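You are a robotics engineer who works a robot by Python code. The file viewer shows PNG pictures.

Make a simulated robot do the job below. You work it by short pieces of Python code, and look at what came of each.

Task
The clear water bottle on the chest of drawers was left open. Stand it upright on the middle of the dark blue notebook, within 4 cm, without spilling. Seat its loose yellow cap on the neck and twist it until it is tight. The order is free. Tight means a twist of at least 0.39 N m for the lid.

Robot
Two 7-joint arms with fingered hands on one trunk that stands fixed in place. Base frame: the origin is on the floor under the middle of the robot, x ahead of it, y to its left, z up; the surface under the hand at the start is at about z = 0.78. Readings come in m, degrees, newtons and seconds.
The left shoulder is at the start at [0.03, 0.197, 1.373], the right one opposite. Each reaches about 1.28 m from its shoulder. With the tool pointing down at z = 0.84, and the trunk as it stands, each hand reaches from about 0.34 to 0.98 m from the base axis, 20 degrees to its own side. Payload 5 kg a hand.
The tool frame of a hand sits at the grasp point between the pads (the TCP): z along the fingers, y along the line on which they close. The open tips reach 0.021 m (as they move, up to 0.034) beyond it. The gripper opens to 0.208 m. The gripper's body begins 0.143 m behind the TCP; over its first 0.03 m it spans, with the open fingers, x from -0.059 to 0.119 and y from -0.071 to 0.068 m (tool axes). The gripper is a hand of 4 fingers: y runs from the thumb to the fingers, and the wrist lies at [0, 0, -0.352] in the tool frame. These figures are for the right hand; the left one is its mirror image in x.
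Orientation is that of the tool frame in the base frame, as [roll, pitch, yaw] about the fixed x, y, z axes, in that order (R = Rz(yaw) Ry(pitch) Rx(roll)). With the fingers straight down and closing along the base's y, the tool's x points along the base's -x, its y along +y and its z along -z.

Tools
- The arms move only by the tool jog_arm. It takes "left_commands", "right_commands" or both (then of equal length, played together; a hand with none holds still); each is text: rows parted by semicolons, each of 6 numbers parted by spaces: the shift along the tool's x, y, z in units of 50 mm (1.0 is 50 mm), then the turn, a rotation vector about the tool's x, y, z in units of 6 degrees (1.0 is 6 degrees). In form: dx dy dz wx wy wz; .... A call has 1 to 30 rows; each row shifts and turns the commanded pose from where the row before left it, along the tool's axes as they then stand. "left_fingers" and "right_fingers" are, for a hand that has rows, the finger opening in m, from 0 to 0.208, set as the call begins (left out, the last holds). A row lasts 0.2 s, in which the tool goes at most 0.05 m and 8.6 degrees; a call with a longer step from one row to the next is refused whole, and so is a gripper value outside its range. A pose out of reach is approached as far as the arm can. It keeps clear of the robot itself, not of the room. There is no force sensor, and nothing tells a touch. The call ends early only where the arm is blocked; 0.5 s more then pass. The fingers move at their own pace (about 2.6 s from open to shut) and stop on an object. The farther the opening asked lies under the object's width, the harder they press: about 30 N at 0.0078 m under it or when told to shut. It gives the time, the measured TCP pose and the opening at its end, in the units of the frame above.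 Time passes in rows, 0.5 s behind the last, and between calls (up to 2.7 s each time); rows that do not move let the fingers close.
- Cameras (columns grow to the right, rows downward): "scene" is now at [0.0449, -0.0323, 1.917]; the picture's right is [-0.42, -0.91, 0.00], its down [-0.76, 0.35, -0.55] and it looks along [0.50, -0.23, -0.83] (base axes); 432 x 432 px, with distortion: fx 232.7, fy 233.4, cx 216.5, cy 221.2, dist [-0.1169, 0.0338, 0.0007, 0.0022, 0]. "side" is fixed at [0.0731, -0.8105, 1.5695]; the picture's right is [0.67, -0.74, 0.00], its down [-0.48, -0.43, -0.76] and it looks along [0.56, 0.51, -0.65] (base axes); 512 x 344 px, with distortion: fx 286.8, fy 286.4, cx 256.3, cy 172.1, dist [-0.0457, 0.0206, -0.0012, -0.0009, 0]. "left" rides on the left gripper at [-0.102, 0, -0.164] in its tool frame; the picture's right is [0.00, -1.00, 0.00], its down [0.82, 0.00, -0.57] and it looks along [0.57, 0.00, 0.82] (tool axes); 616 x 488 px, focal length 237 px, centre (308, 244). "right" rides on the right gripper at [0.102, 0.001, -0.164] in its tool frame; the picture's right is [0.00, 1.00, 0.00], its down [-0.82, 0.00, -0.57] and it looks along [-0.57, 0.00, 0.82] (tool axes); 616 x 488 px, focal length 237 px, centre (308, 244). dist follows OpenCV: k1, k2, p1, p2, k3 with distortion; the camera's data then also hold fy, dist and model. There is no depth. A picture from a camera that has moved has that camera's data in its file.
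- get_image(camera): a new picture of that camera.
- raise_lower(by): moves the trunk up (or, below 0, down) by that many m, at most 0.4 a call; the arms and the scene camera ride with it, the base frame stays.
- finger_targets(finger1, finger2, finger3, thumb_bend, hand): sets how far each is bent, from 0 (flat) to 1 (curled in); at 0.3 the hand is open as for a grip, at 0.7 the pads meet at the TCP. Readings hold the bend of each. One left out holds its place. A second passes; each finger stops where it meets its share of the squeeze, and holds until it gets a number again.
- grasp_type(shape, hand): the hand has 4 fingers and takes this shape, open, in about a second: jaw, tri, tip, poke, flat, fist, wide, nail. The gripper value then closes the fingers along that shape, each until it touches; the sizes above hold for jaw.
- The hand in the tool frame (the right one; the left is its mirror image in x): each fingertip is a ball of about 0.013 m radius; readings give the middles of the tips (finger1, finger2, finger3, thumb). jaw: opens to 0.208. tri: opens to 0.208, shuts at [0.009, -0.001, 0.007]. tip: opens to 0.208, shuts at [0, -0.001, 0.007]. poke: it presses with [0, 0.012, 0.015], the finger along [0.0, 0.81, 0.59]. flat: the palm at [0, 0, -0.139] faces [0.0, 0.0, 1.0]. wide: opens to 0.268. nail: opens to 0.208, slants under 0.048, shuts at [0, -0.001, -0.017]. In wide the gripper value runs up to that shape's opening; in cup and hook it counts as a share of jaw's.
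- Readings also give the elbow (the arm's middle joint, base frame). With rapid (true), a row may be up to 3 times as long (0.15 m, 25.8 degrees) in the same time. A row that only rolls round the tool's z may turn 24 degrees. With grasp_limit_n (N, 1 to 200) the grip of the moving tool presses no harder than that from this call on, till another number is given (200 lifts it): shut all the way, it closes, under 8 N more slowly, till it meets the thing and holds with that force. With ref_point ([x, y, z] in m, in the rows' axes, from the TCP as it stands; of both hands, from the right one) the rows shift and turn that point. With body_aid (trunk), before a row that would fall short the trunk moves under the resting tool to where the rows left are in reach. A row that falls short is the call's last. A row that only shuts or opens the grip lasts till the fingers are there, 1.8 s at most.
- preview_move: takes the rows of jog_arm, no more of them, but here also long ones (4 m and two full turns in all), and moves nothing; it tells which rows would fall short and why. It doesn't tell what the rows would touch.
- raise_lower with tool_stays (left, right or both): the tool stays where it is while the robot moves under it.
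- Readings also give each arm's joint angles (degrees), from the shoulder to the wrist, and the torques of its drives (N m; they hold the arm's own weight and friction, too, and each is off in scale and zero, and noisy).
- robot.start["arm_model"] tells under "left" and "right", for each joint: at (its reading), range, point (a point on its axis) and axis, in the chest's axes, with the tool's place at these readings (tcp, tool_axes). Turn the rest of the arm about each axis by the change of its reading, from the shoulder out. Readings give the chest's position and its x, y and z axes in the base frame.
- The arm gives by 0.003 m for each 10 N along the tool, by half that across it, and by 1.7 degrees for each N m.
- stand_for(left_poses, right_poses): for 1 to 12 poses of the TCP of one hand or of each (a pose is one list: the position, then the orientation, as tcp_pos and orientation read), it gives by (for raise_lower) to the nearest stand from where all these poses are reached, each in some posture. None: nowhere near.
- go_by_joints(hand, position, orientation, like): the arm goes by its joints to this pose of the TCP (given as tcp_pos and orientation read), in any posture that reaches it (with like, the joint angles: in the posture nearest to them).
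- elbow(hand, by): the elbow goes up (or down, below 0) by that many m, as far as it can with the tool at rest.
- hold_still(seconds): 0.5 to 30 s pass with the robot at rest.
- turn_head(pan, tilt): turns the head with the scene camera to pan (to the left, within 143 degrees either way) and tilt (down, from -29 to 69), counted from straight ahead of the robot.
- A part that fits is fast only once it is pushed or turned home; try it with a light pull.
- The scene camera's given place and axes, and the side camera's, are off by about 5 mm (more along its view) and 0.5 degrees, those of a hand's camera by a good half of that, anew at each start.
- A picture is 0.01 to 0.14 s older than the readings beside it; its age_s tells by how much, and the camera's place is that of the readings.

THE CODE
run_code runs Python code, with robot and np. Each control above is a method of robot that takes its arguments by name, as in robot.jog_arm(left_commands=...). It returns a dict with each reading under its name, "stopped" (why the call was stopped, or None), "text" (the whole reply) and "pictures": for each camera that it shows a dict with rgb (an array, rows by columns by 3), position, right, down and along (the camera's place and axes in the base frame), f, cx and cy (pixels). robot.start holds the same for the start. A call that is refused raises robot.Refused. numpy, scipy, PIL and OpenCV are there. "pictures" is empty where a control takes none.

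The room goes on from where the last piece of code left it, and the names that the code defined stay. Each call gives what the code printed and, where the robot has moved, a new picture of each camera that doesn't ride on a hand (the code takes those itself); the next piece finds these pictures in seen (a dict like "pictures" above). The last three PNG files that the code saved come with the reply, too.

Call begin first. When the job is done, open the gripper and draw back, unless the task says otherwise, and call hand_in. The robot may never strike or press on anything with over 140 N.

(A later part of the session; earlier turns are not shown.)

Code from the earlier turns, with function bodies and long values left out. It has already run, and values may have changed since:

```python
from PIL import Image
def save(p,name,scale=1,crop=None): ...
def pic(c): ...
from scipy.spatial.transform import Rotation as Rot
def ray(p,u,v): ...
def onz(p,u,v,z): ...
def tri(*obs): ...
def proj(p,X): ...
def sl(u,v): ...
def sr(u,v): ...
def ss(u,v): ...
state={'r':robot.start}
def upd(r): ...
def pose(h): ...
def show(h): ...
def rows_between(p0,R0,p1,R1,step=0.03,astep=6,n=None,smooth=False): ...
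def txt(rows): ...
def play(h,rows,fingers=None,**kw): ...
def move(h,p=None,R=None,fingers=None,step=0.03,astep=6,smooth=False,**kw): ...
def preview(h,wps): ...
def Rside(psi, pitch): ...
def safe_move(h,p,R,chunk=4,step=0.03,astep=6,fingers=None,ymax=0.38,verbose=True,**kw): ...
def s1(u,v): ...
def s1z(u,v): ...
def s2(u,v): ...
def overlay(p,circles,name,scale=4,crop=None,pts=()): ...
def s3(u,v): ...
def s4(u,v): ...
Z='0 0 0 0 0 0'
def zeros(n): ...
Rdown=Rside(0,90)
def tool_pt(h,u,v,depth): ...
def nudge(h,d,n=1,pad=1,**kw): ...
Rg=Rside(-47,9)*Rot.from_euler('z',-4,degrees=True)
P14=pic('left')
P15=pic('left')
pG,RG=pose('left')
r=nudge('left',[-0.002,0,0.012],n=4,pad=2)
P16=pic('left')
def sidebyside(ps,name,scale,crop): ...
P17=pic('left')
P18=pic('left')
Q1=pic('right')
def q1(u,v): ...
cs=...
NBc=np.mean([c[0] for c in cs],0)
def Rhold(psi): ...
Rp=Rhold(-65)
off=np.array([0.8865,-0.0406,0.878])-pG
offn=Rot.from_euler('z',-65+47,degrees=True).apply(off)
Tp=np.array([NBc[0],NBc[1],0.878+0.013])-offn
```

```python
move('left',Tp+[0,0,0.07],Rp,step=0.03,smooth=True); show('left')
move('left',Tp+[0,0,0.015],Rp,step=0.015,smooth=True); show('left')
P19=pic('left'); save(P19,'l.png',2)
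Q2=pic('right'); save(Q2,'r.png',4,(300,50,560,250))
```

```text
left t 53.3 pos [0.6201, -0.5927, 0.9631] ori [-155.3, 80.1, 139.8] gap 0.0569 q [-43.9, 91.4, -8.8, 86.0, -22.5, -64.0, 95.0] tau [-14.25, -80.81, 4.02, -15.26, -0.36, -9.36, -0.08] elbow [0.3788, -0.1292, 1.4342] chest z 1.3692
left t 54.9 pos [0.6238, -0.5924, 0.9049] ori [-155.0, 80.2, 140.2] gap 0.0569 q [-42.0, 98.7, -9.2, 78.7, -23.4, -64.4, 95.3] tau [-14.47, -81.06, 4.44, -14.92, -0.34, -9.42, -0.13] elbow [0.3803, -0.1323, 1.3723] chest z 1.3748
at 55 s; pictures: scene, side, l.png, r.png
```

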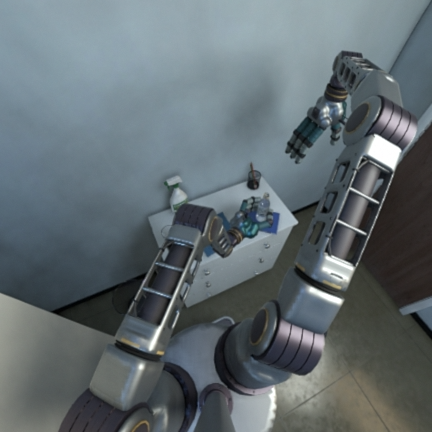

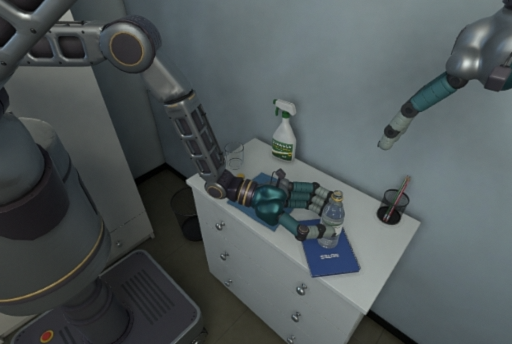

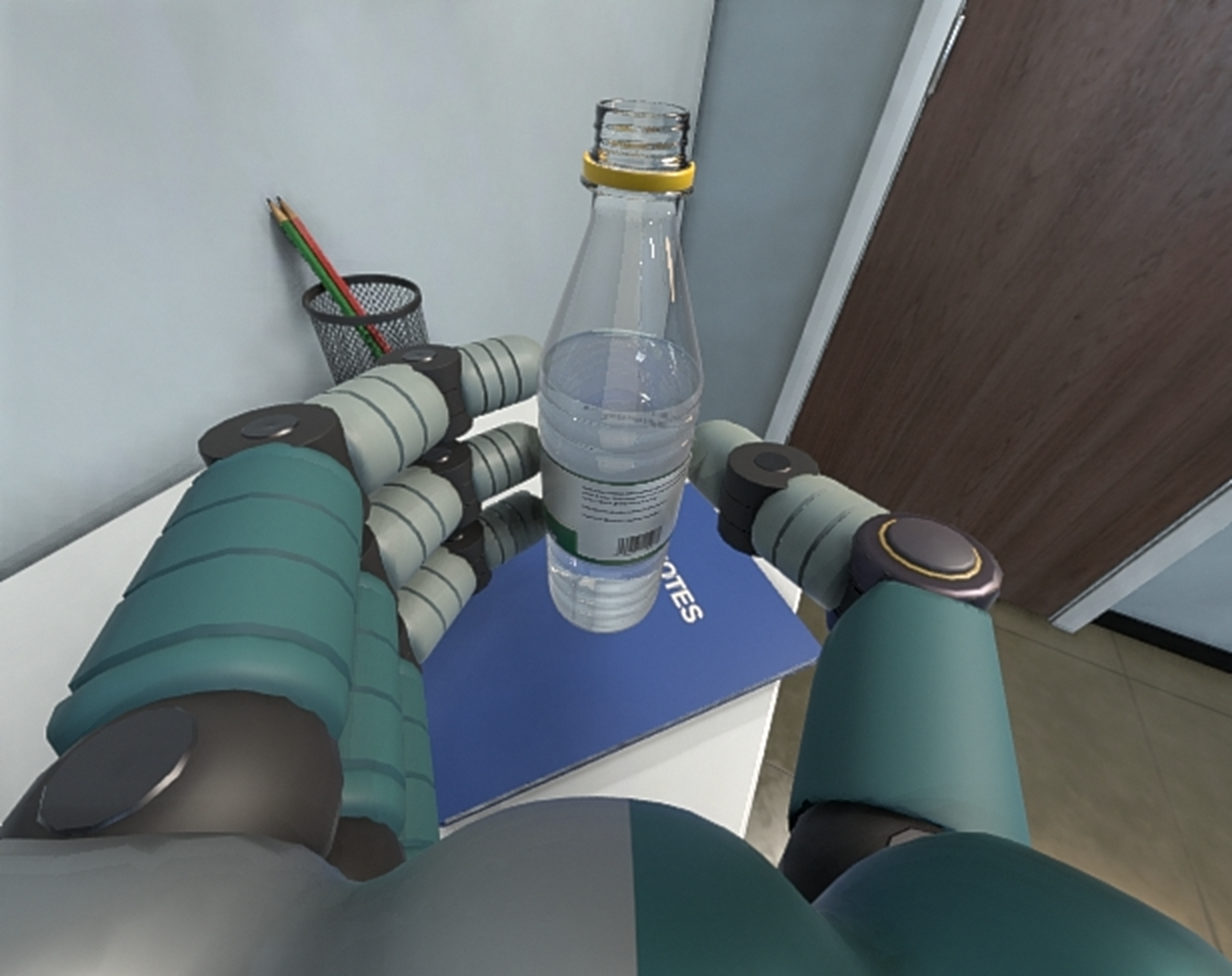

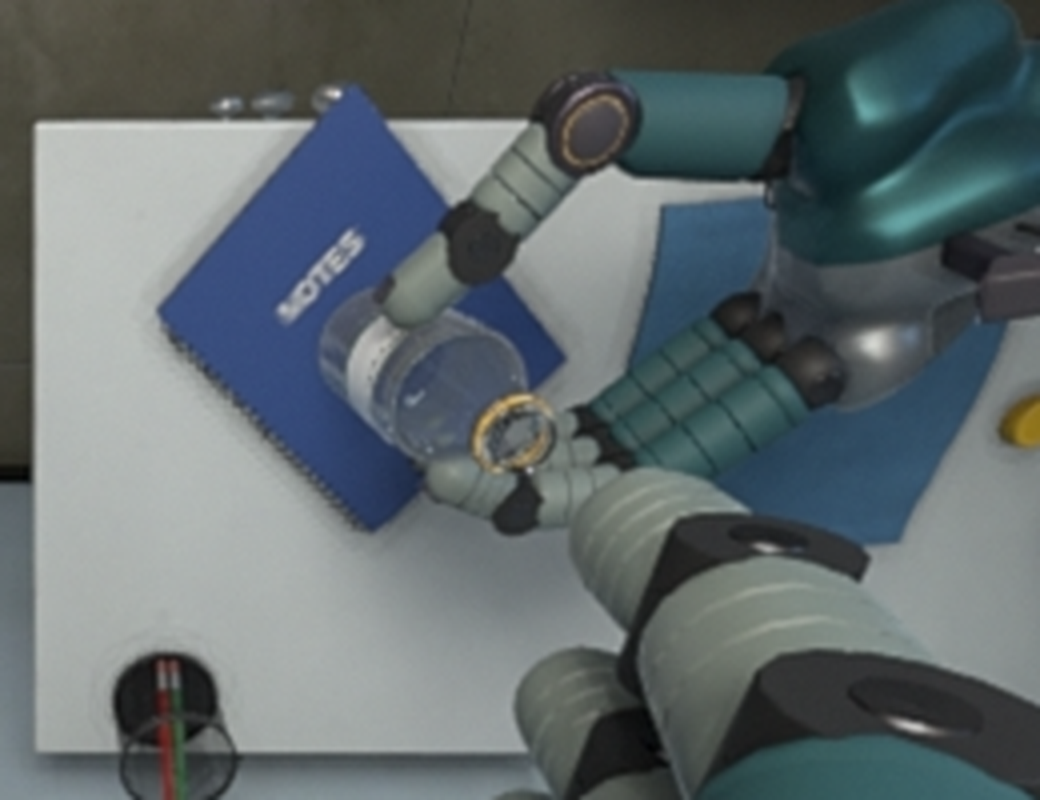

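```python
r=nudge('left',[0,0,-0.008],n=3); print(r['left_tcp_pos'],r['left_joint torques'])
for i in range(9):
    if r['left_joint torques'][5]>-7.7: break
    r=nudge('left',[0,0,-0.0015])
    print(r['left_tcp_pos'],r['left_joint torques'],r['left_finger_gap'])
P20=pic('left'); sidebyside([P19,P20],'l.png',3,(230,30,390,330))
```

```text
[0.6249, -0.5928, 0.8965] [-14.26, -81.04, 3.09, -15.25, -0.33, -9.76, -0.17]
[0.6249, -0.5941, 0.8956] [-14.56, -80.47, 4.85, -15.12, -0.33, -9.6, -0.12] 0.057
[0.6246, -0.5931, 0.8935] [-14.64, -81.77, 4.27, -15.59, -0.31, -9.55, -0.07] 0.057
[0.6251, -0.5924, 0.8914] [-14.35, -81.14, 4.39, -16.39, -0.2, -9.66, -0.21] 0.057
[0.6247, -0.5926, 0.8911] [-13.81, -78.74, 3.32, -14.99, -0.36, -8.92, -0.09] 0.057
[0.624, -0.5928, 0.8917] [-14.48, -74.95, 4.1, -13.03, -0.27, -7.0, -0.09] 0.057
at 59 s; pictures: scene, side, l.png
```

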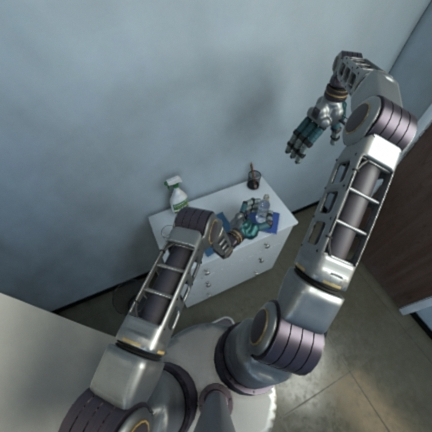

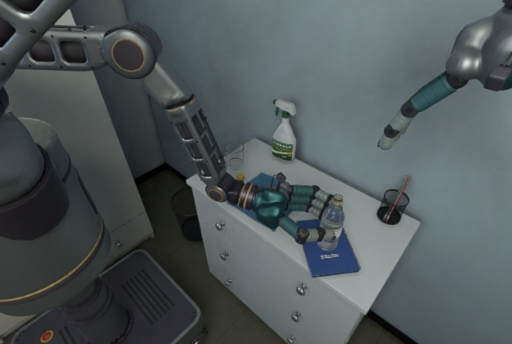

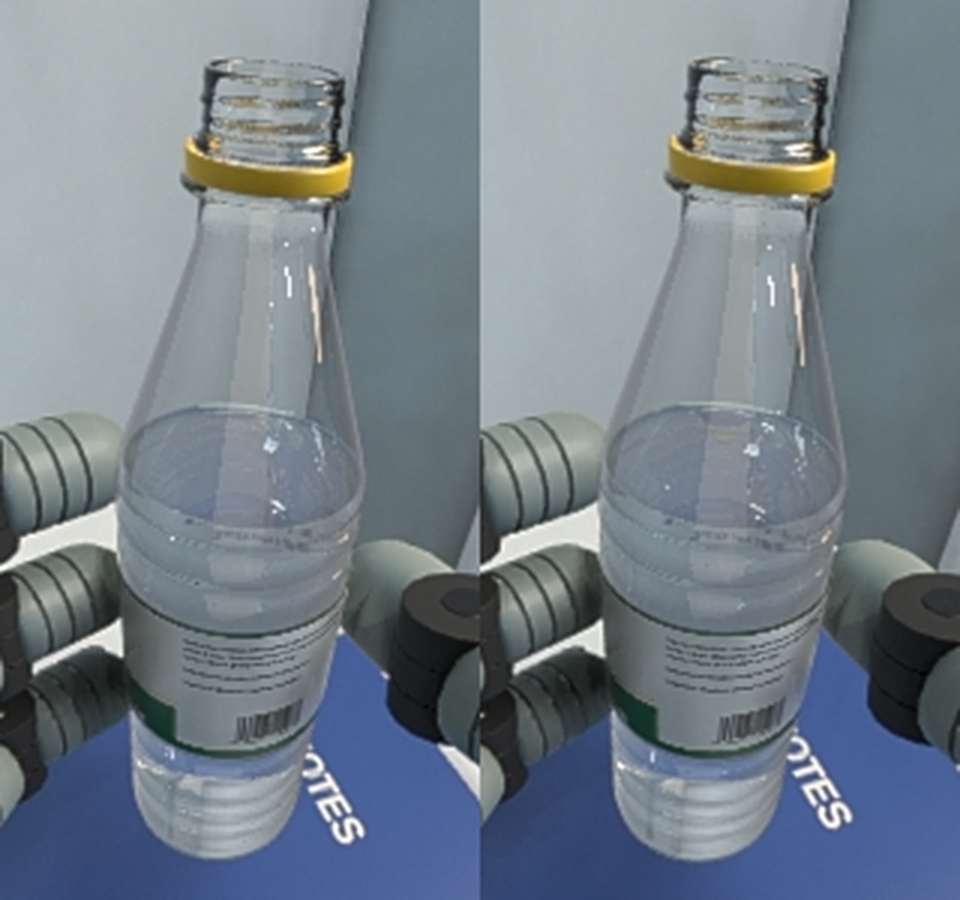

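```python
pHold,RHold=pose('left')
r=upd(robot.jog_arm(left_commands=zeros(5),left_fingers=0.10))
P21=pic('left')
move('left',pHold-0.085*Rp.apply([0,0,1]),Rp,step=0.02); show('left')
P22=pic('left'); save(P22,'l.png',2)
move('left',[0.60,-0.48,1.06],Rside(-62,15),step=0.03); show('left')
safe_move('left',[0.70,0.0,1.10],Rside(-25,25),chunk=6,step=0.04)
safe_move('left',[0.74,0.22,1.10],Rside(-15,30),chunk=3,step=0.04)
```

```text
left t 62.4 pos [0.5887, -0.5169, 0.9049] ori [-156.2, 79.9, 139.2] gap 0.0989 q [-40.3, 94.7, -10.2, 92.7, -24.0, -73.8, 91.7] tau [-13.92, -70.15, 3.38, -9.75, -0.53, -7.38, -0.2] elbow [0.3962, -0.1116, 1.3971] chest z 1.371
left t 64.0 pos [0.5974, -0.4781, 1.0592] ori [179.6, 75.0, 117.6] gap 0.0989 q [-46.3, 72.9, -12.5, 111.3, -20.7, -65.1, 90.4] tau [-13.75, -67.53, 2.36, -10.91, -0.43, -7.34, -0.01] elbow [0.3592, -0.0835, 1.5819] chest z 1.3728
[0.6475, -0.2586, 1.0792] [0.3759, 0.0025, 1.6411] [-40.4, 62.5, -19.6, 129.7, -15.8, -71.3, 90.4]
[0.6918, -0.0382, 1.0982] [0.379, 0.098, 1.6867] [-32.9, 52.4, -29.0, 139.1, -16.2, -69.7, 92.7]
[0.7001, -0.0011, 1.0997] [0.3774, 0.1143, 1.6929] [-31.5, 50.9, -30.7, 139.6, -16.5, -68.8, 93.1]
[0.7198, 0.1089, 1.0987] [0.3783, 0.1787, 1.7029] [-24.3, 46.3, -35.7, 138.6, -24.6, -64.5, 95.6]
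[0.738, 0.2173, 1.1013] [0.3674, 0.2309, 1.7125] [-18.5, 42.7, -41.0, 135.2, -32.2, -59.5, 99.8]
at 70 s; pictures: scene, side, l.png
```

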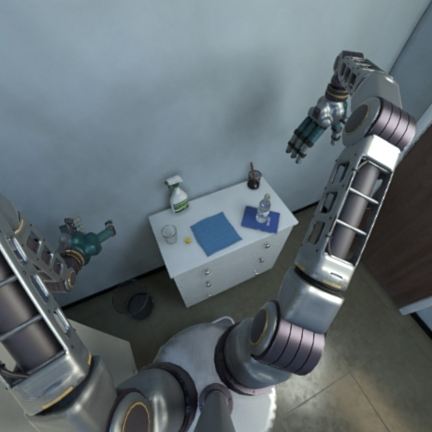

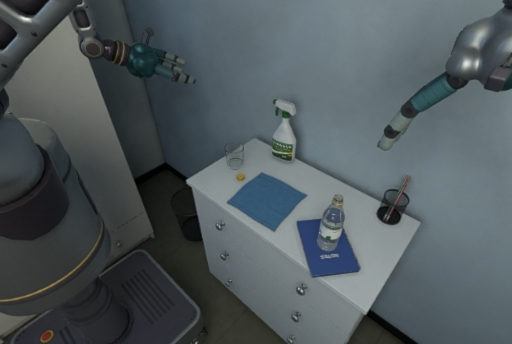

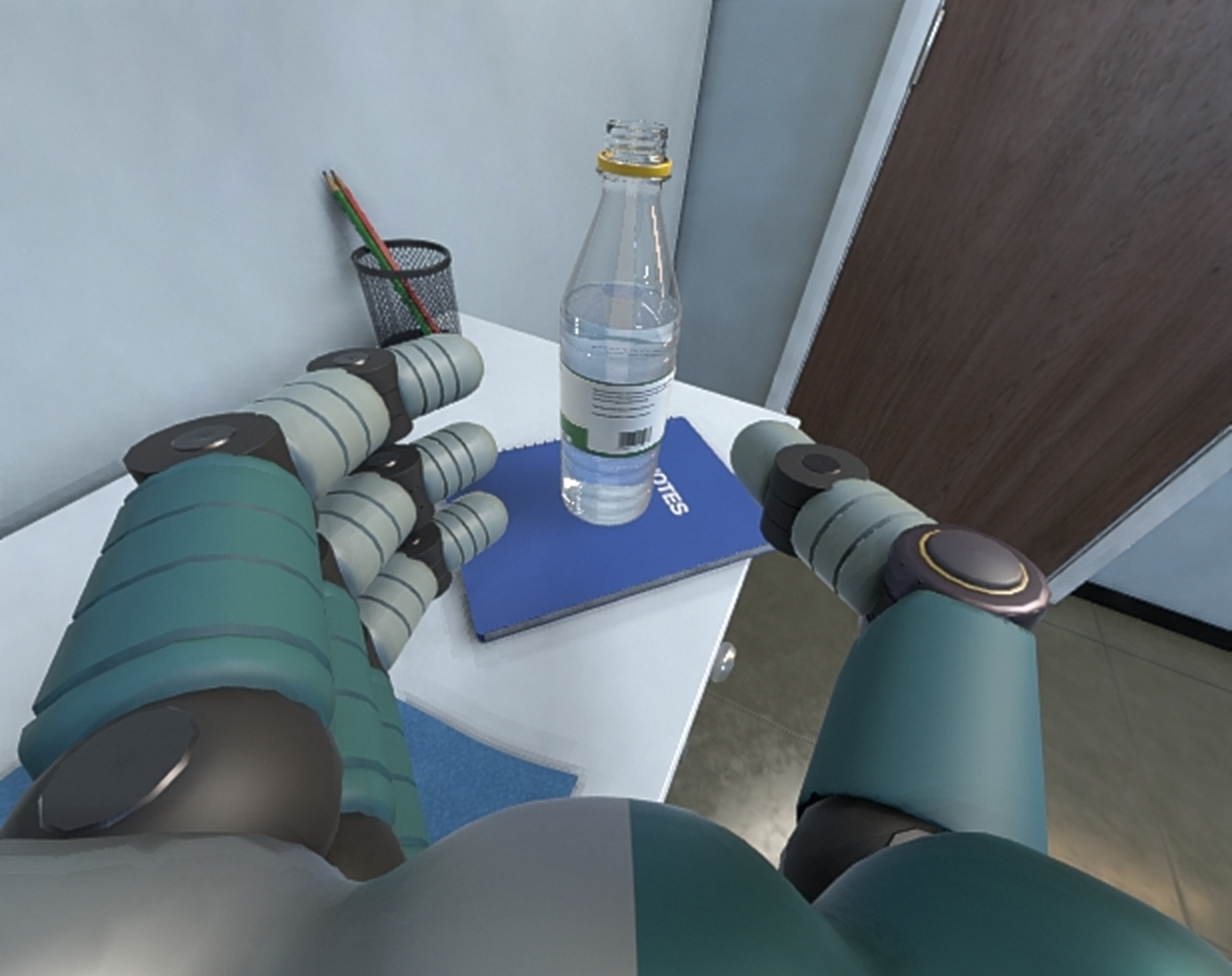

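```python
safe_move('right',[0.64,-0.35,1.20],Rdown,chunk=15,step=0.04)
for sh in ['tri','nail','tip']:
    r=upd(robot.grasp_type(shape=sh,hand='right'))
    print(sh,r['right_finger_gap'],r['right_fingertips'],r['right_bend'])
    for g in (0.05,0.03):
        r=upd(robot.jog_arm(right_commands=Z,right_fingers=g))
        print(sh,g,r['right_finger_gap'],r['right_fingertips'],r['right_bend'])
    p=pic('right'); globals()['Q_'+sh]=p
    globals()['S_'+sh]=pic('side')
sidebyside([Q_tri,Q_nail,Q_tip],'r.png',1.0,(0,100,616,488))
sidebyside([S_tri,S_nail,S_tip],'s.png',3,(180,0,360,170))
```

```text
[0.6405, -0.3494, 1.1969] [0.2427, -0.3877, 1.7606] [13.9, 21.9, 8.0, 101.7, -27.7, 57.0, -81.3]
tri 0.2077 [[0.0374, 0.1161, 0.0092], [-0.0004, 0.1159, 0.009], [-0.0367, 0.1597, -0.0159], [-0.0001, -0.1204, 0.0061]] [0.3, 0.3, 0.03, 0.28]
tri 0.05 0.0504 [[0.038, 0.0375, 0.0075], [0.0, 0.0372, 0.009], [-0.0372, 0.1643, -0.0189], [0.0004, -0.0405, 0.0047]] [0.61, 0.61, 0.0, 0.6]
tri 0.03 0.0274 [[0.0372, 0.0246, 0.0079], [0.0003, 0.0248, 0.0084], [-0.0379, 0.1628, -0.0179], [-0.001, -0.026, 0.0042]] [0.65, 0.65, 0.0, 0.65]
nail 0.1995 [[0.0364, 0.1513, -0.0101], [-0.0003, 0.1152, 0.0096], [-0.0368, 0.1646, -0.019], [-0.0004, -0.1139, 0.0089]] [0.08, 0.31, 0.0, 0.32]
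nail 0.05 0.0493 [[0.0363, 0.1636, -0.0204], [0.0007, 0.0368, -0.0144], [-0.0371, 0.1637, -0.0208], [0.0002, -0.0397, -0.0154]] [0.0, 0.65, 0.0, 0.51]
nail 0.03 0.0278 [[0.0372, 0.162, -0.0181], [-0.0002, 0.0228, -0.0171], [-0.0365, 0.1622, -0.0179], [-0.0003, -0.0297, -0.0192]] [0.01, 0.71, 0.01, 0.55]
tip 0.1989 [[0.0374, 0.1654, -0.0199], [-0.0002, 0.1159, 0.0092], [-0.0366, 0.1639, -0.0202], [-0.0003, -0.116, 0.0073]] [0.0, 0.3, 0.0, 0.32]
tip 0.05 0.0498 [[0.0367, 0.1629, -0.0202], [0.0001, 0.0368, 0.0086], [-0.0369, 0.1653, -0.0201], [0.0001, -0.04, 0.006]] [0.0, 0.61, 0.0, 0.6]
tip 0.03 0.0285 [[0.0365, 0.1578, -0.0135], [-0.0003, 0.0271, 0.0093], [-0.0368, 0.1595, -0.0153], [0.0006, -0.0301, 0.0052]] [0.02, 0.65, 0.02, 0.64]
at 91 s; pictures: scene, side, r.png, s.png
```

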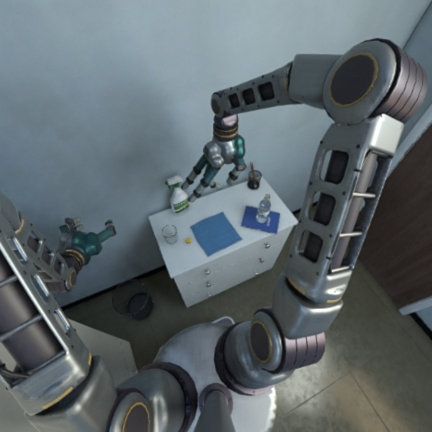

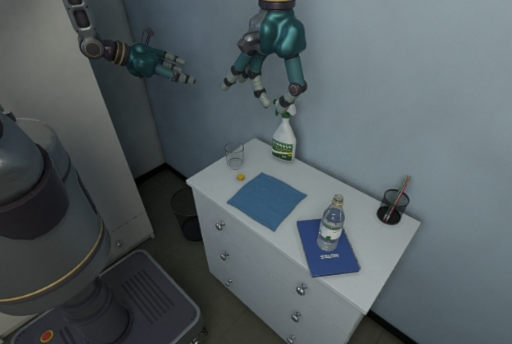

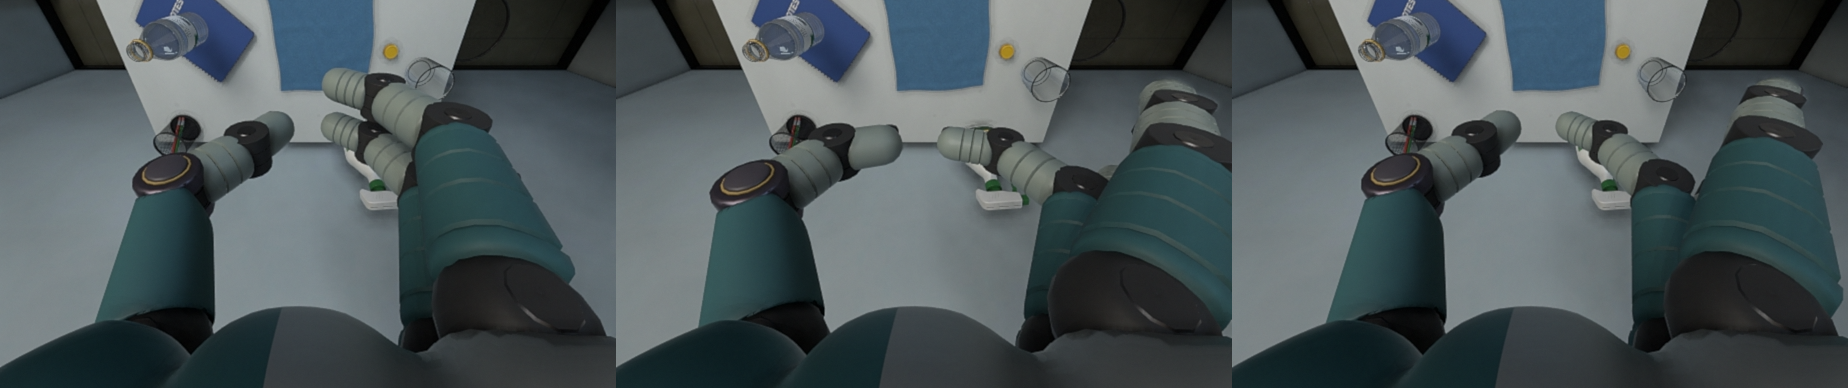

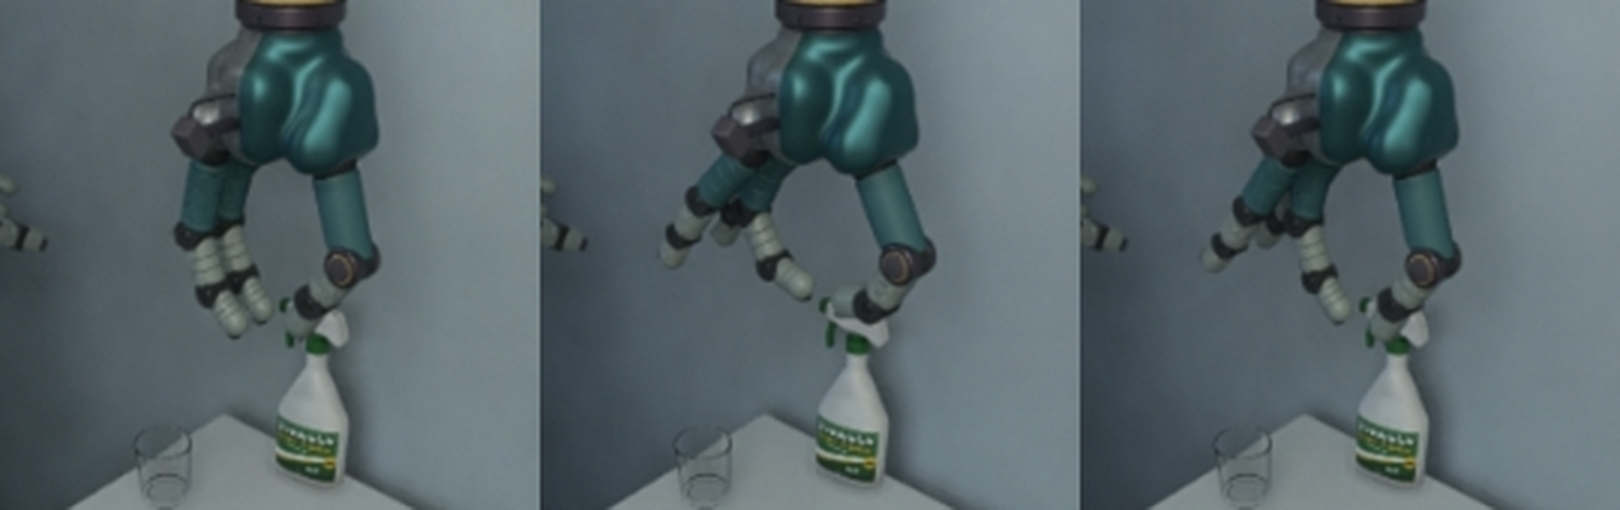

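```python
CAP=np.array([0.6765,-0.1597,0.794])
def Rd(yaw,tilt=0): # tool down; yaw = azimuth of tool y minus 90; tilt about tool x
    return Rot.from_euler('z',yaw,degrees=True)*Rdown*Rot.from_euler('x',tilt,degrees=True)
Rc=Rd(58)
preview('right',[([CAP[0],CAP[1],1.0],Rc),([CAP[0],CAP[1],0.80],Rc)])
safe_move('right',[CAP[0]-0.01,CAP[1]-0.02,1.05],Rc,chunk=10,step=0.03,astep=8,fingers=0.047)
move('right',[CAP[0],CAP[1],0.92],Rc); show('right')
Q3=pic('right'); save(Q3,'r.png',2)
```

```text
every row is in reach
right fingertips at the last pose, as now bent (base frame): [[0.522, -0.107, 0.816], [0.653, -0.145, 0.793], [0.561, -0.043, 0.817], [0.702, -0.175, 0.796]]
[0.6653, -0.179, 1.0509] [0.362, -0.3531, 1.6817] [9.5, 39.2, 16.2, 104.3, -43.1, 47.8, -112.4]
right t 95.0 pos [0.6773, -0.1612, 0.9205] ori [179.8, -0.1, -122.2] gap 0.0472 q [8.0, 51.5, 10.7, 101.2, -49.7, 38.6, -106.7] tau [-18.44, -44.53, 11.55, -6.16, 0.11, 0.95, -0.12] elbow [0.4278, -0.3316, 1.6032] chest z 1.3723
at 95 s; pictures: scene, side, r.png
```

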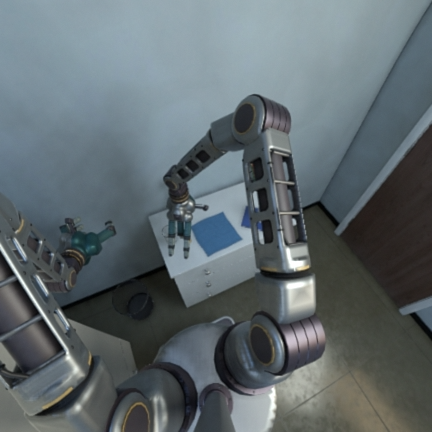

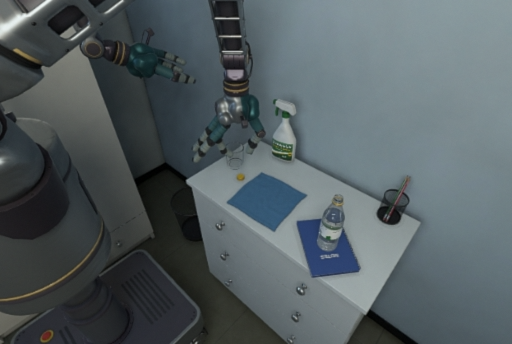

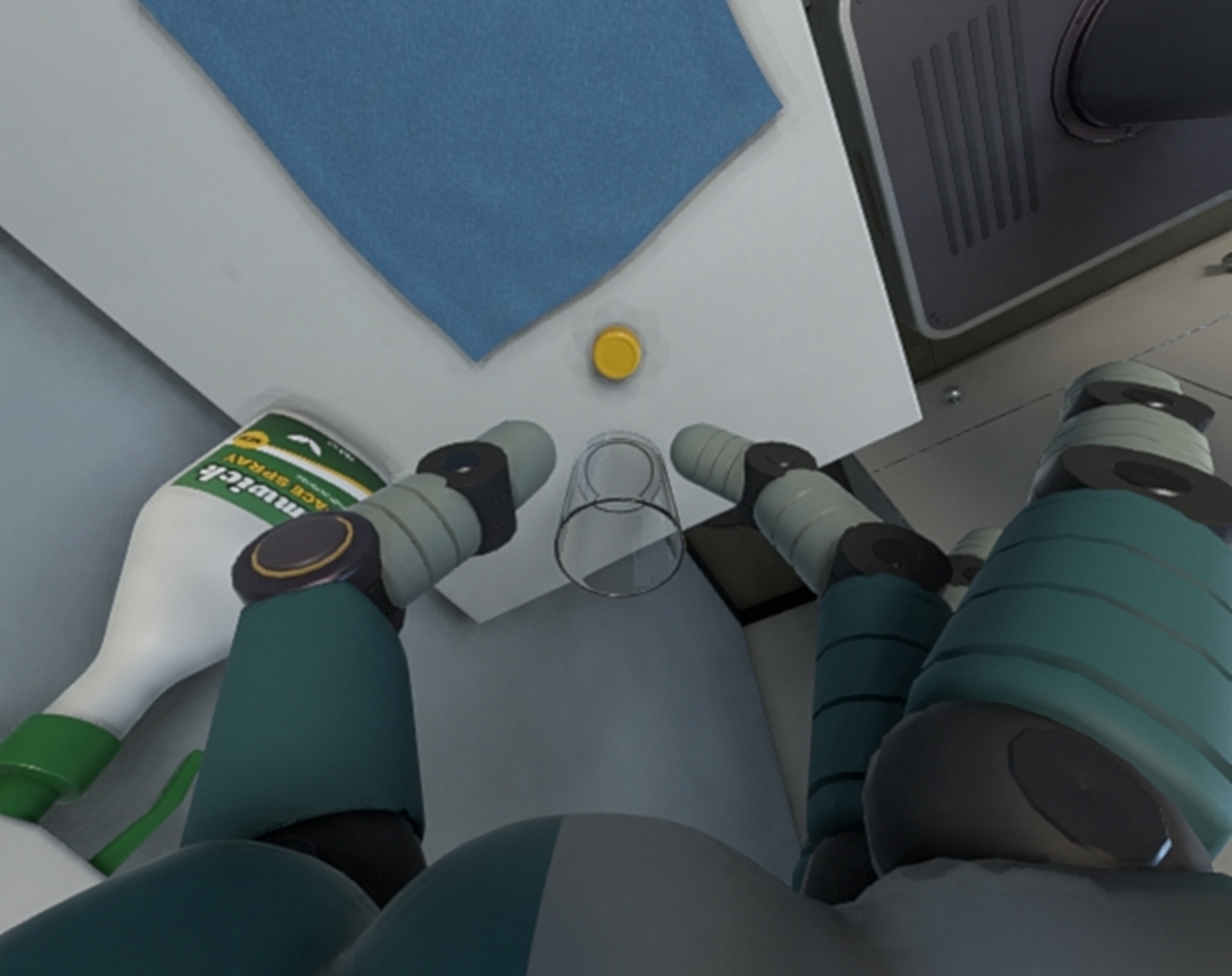

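```python
move('right',[CAP[0],CAP[1],0.835],Rc,step=0.02); show('right'); print(state['r']['right_fingertips'])
Q4=pic('right'); save(Q4,'r.png',6,(220,150,400,290))
overlay(P14,[([0.6765,-0.1597,0.7945],0.015),([0.6765,-0.1597,0.780],0.015)],'a.png',12,(505,320,575,385))
save(pic('side'),'s.png',8,(180,110,300,210))
```

```text
right t 96.4 pos [0.6773, -0.1562, 0.8357] ori [179.9, 0.0, -122.2] gap 0.0472 q [7.5, 59.6, 6.9, 98.0, -53.6, 32.8, -103.7] tau [-18.85, -45.82, 10.88, -3.5, 0.12, 0.86, -0.04] elbow [0.4596, -0.3175, 1.5457] chest z 1.3723
[[0.037, 0.1645, -0.0195], [-0.0006, 0.036, 0.0082], [-0.0368, 0.1595, -0.0153], [0.0003, -0.0389, 0.0054]]
at 96 s; pictures: scene, side, r.png, a.png, s.png
```

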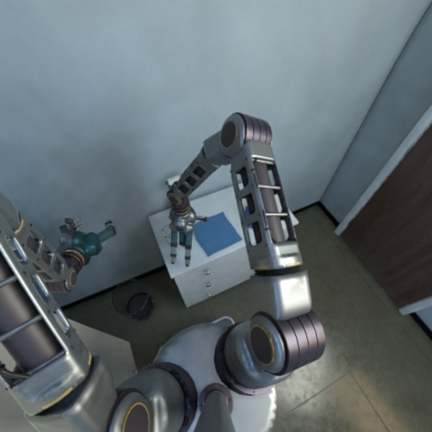

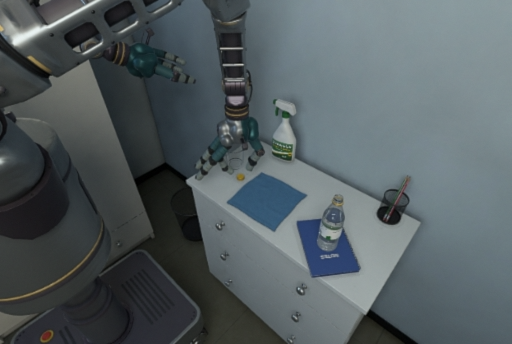

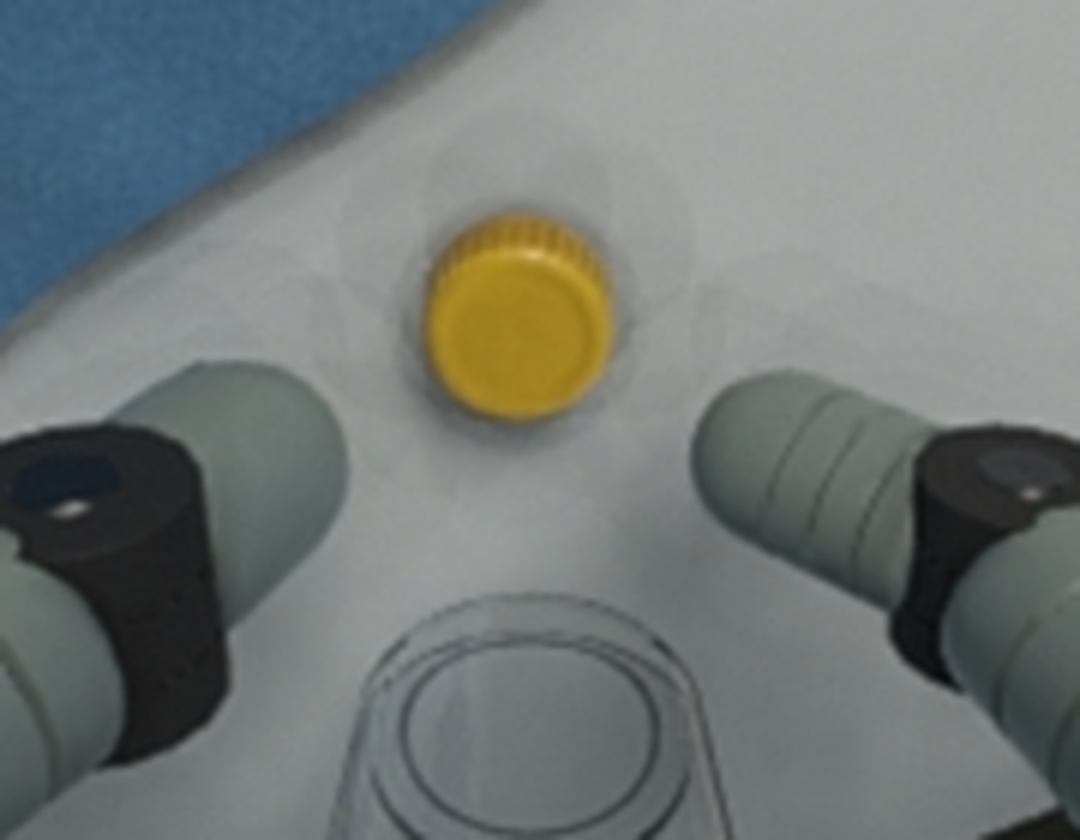

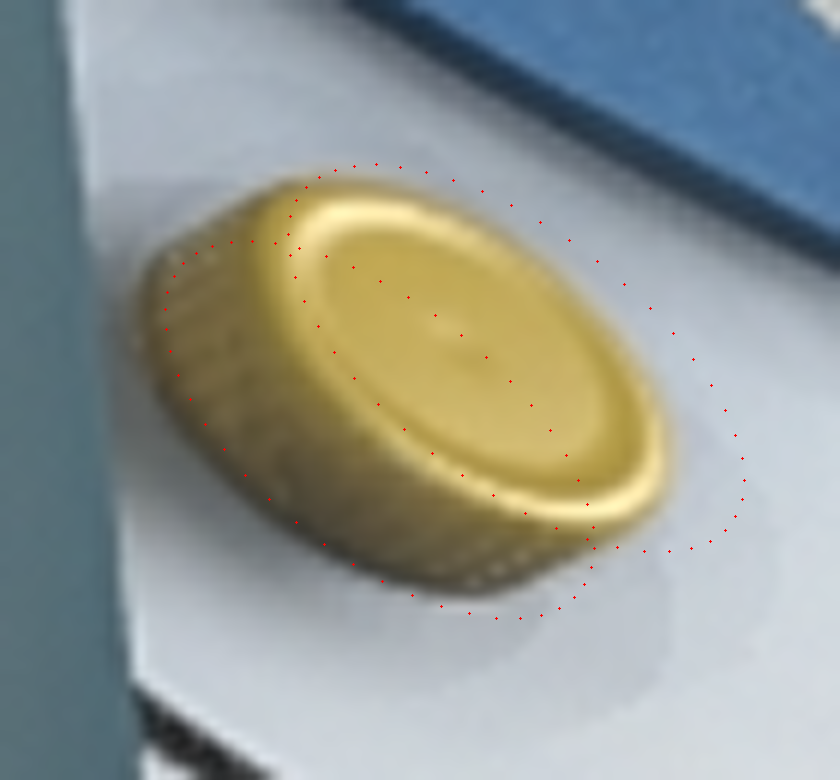

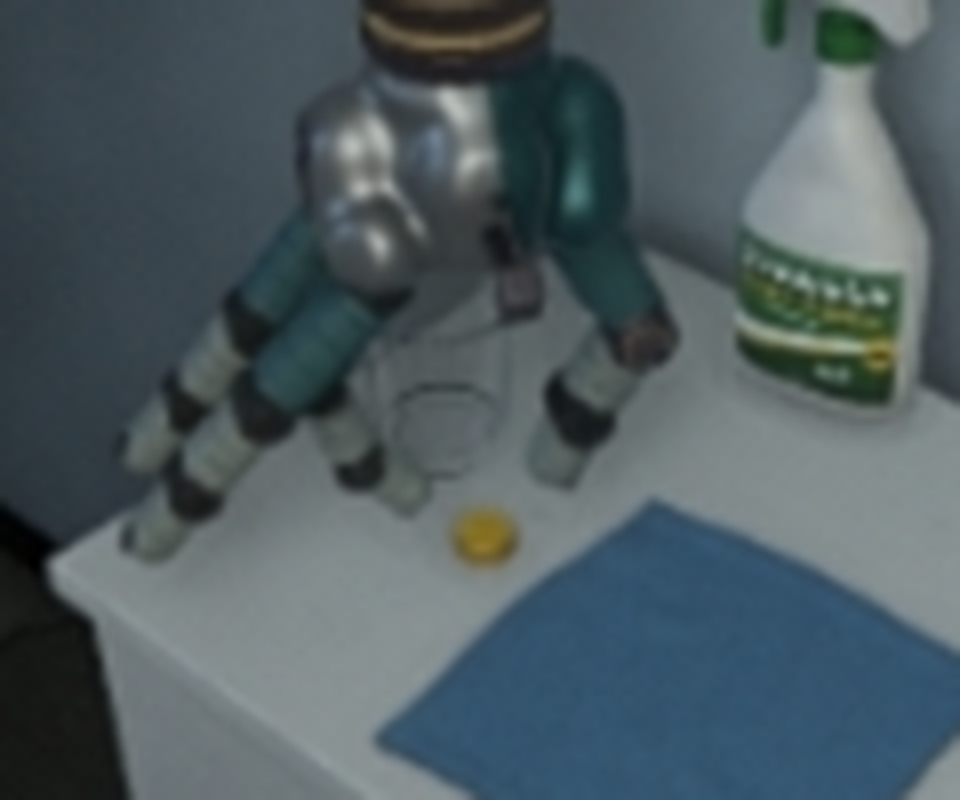

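```python
p,R=pose('right')
r=nudge('right',R.apply([0.003,0,0])+[0,0,-0.028],n=4); print(r['right_tcp_pos'],r['right_joint torques'])
for i in range(5):
    r=nudge('right',[0,0,-0.0015]); print(r['right_tcp_pos'],r['right_joint torques'],r['right_fingertips'][1],r['right_fingertips'][3])
    if r['right_joint torques'][1]>-43: break
Q5=pic('right'); save(Q5,'r.png',6,(220,150,400,290))
```

```text
[0.6764, -0.1595, 0.8071] [-19.24, -45.6, 10.85, -3.3, 0.16, 0.81, -0.02]
[0.6767, -0.1607, 0.8061] [-18.72, -46.26, 10.5, -3.79, 0.22, 0.99, -0.16] [-0.0006, 0.036, 0.0082] [0.0003, -0.0389, 0.0054]
[0.6763, -0.1602, 0.8049] [-18.88, -46.81, 10.43, -3.07, 0.15, 0.82, -0.02] [-0.0006, 0.036, 0.0082] [0.0003, -0.0389, 0.0054]
[0.6757, -0.1588, 0.8032] [-19.04, -47.3, 10.34, -3.3, 0.14, 0.84, -0.06] [-0.0006, 0.036, 0.0082] [0.0003, -0.0389, 0.0054]
[0.6757, -0.1589, 0.8029] [-18.05, -44.49, 9.97, -3.39, 0.09, 1.04, -0.1] [-0.0006, 0.036, 0.0082] [0.0003, -0.0389, 0.0054]
[0.6758, -0.1589, 0.8028] [-17.45, -41.17, 9.12, -2.15, 0.07, 0.68, -0.18] [-0.0006, 0.036, 0.0082] [0.0004, -0.0388, 0.005]
at 101 s; pictures: scene, side, r.png
```

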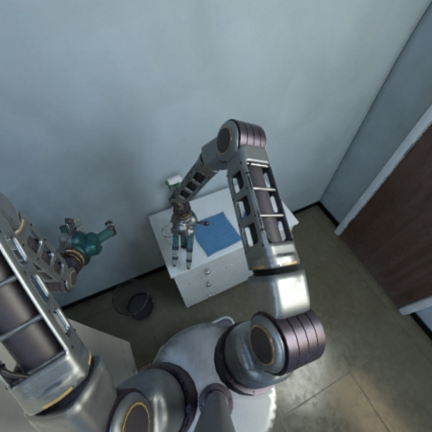

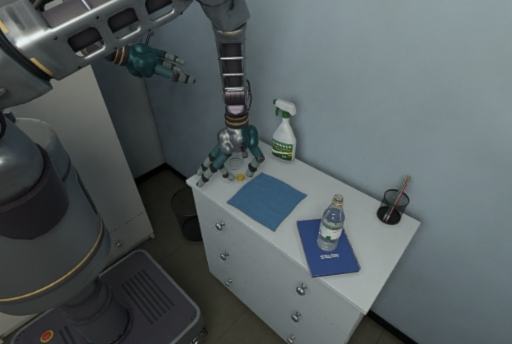

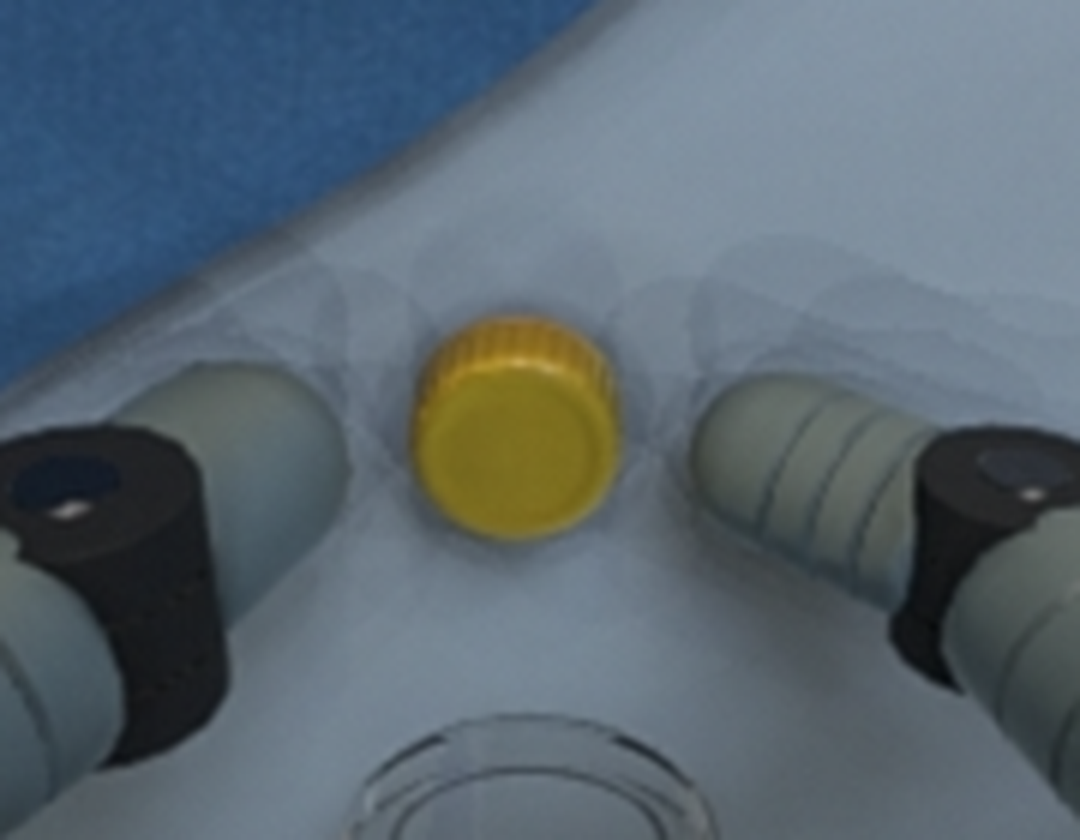

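```python
r=nudge('right',[0,0,0.002]); print(r['right_tcp_pos'],r['right_joint torques'])
r=upd(robot.jog_arm(right_commands=zeros(6),right_fingers=0.0,grasp_limit_n=8)); show('right'); print(r['right_fingertips'])
Q6=pic('right')
r=nudge('right',[0,0,0.01],n=4); show('right'); print(r['right_fingertips'])
Q7=pic('right'); sidebyside([Q6,Q7],'r.png',6,(250,170,370,270))
```

```text
[0.6761, -0.159, 0.8033] [-18.88, -43.91, 10.29, -3.21, 0.35, 0.5, -0.21]
right t 102.9 pos [0.6781, -0.159, 0.8035] ori [-179.5, 0.1, -122.0] gap 0.0259 q [6.9, 62.4, 4.7, 97.0, -55.6, 29.9, -101.8] tau [-17.9, -42.7, 10.53, -2.52, 0.51, 1.13, -0.14] elbow [0.4696, -0.307, 1.5284] chest z 1.3717
[[0.0375, 0.1443, -0.0057], [0.0001, 0.0257, 0.0079], [-0.0372, 0.1442, -0.0051], [-0.0001, -0.0274, 0.0066]]
right t 104.2 pos [0.6756, -0.1598, 0.8119] ori [-179.7, 0.1, -122.1] gap 0.0259 q [7.1, 61.5, 5.3, 97.5, -55.1, 30.6, -102.3] tau [-18.37, -44.98, 10.98, -3.26, 0.19, 0.89, -0.2] elbow [0.4708, -0.3107, 1.5341] chest z 1.3717
[[0.0373, 0.1245, 0.0068], [0.0001, 0.0257, 0.0079], [-0.0373, 0.1239, 0.006], [-0.0001, -0.0274, 0.0066]]
at 104 s; pictures: scene, side, r.png
```

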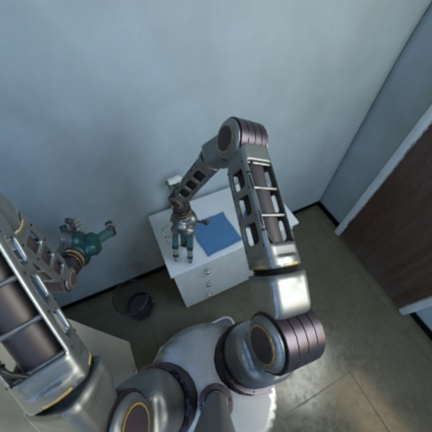

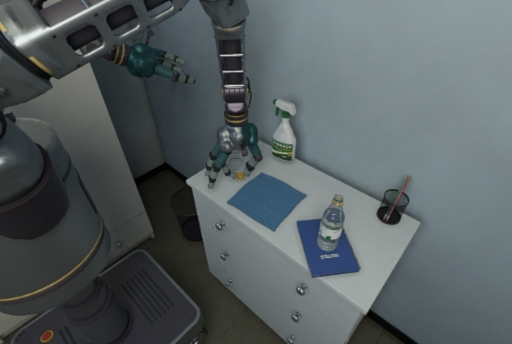

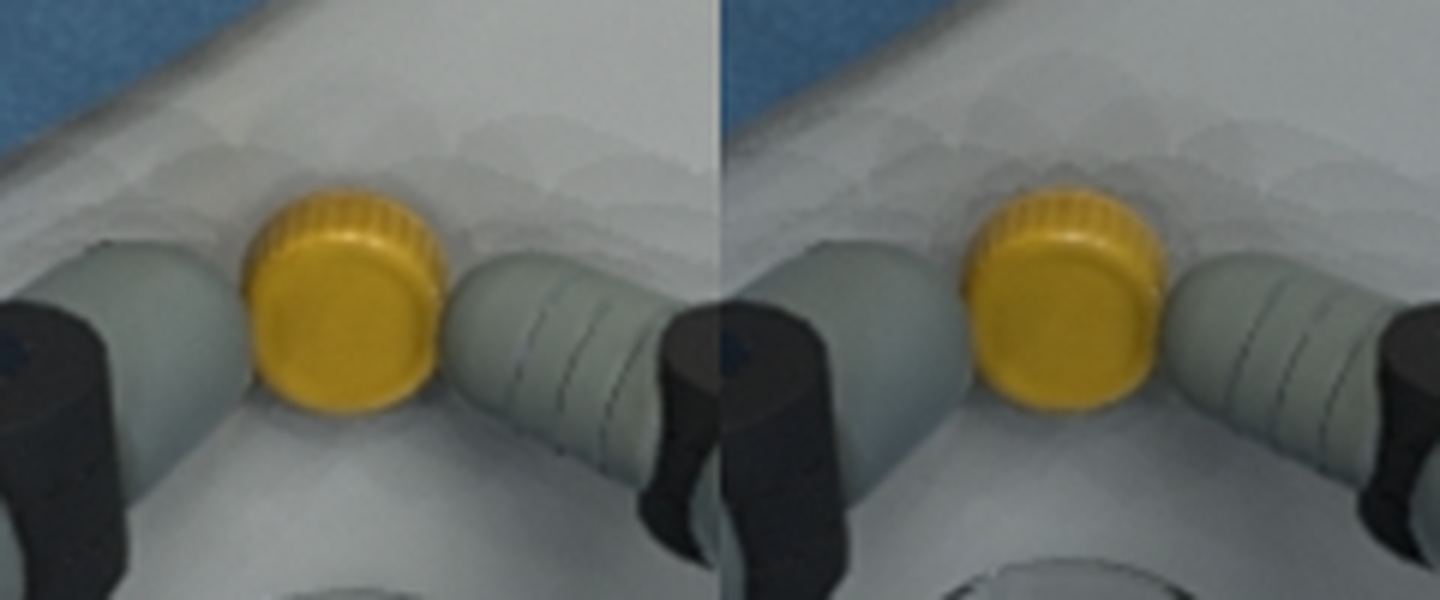

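```python
r=nudge('right',[0,0,0.012],n=3); print(r['right_fingertips'],r['right_bend'])
r=upd(robot.hold_still(seconds=4)); show('right'); print(r['right_fingertips'],r['right_bend'])
Q8=pic('right'); sidebyside([Q7,Q8],'r.png',6,(250,170,370,270)); save(Q8,'r2.png',1.5)
```

```text
[[0.0372, 0.124, 0.0061], [0.0001, 0.0257, 0.0079], [-0.0373, 0.1239, 0.006], [-0.0001, -0.0274, 0.0066]] [0.25, 0.65, 0.25, 0.65]
right t 109.1 pos [0.6761, -0.1604, 0.8236] ori [-179.7, 0.1, -122.1] gap 0.0259 q [7.2, 60.4, 5.8, 98.1, -54.7, 31.3, -102.6] tau [-19.03, -45.18, 10.49, -3.52, 0.19, 0.91, -0.13] elbow [0.4647, -0.3117, 1.543] chest z 1.3717
[[0.0372, 0.124, 0.0061], [0.0001, 0.0257, 0.0079], [-0.0373, 0.1239, 0.006], [-0.0001, -0.0274, 0.0066]] [0.25, 0.65, 0.25, 0.65]
at 109 s; pictures: scene, side, r.png, r2.png
```

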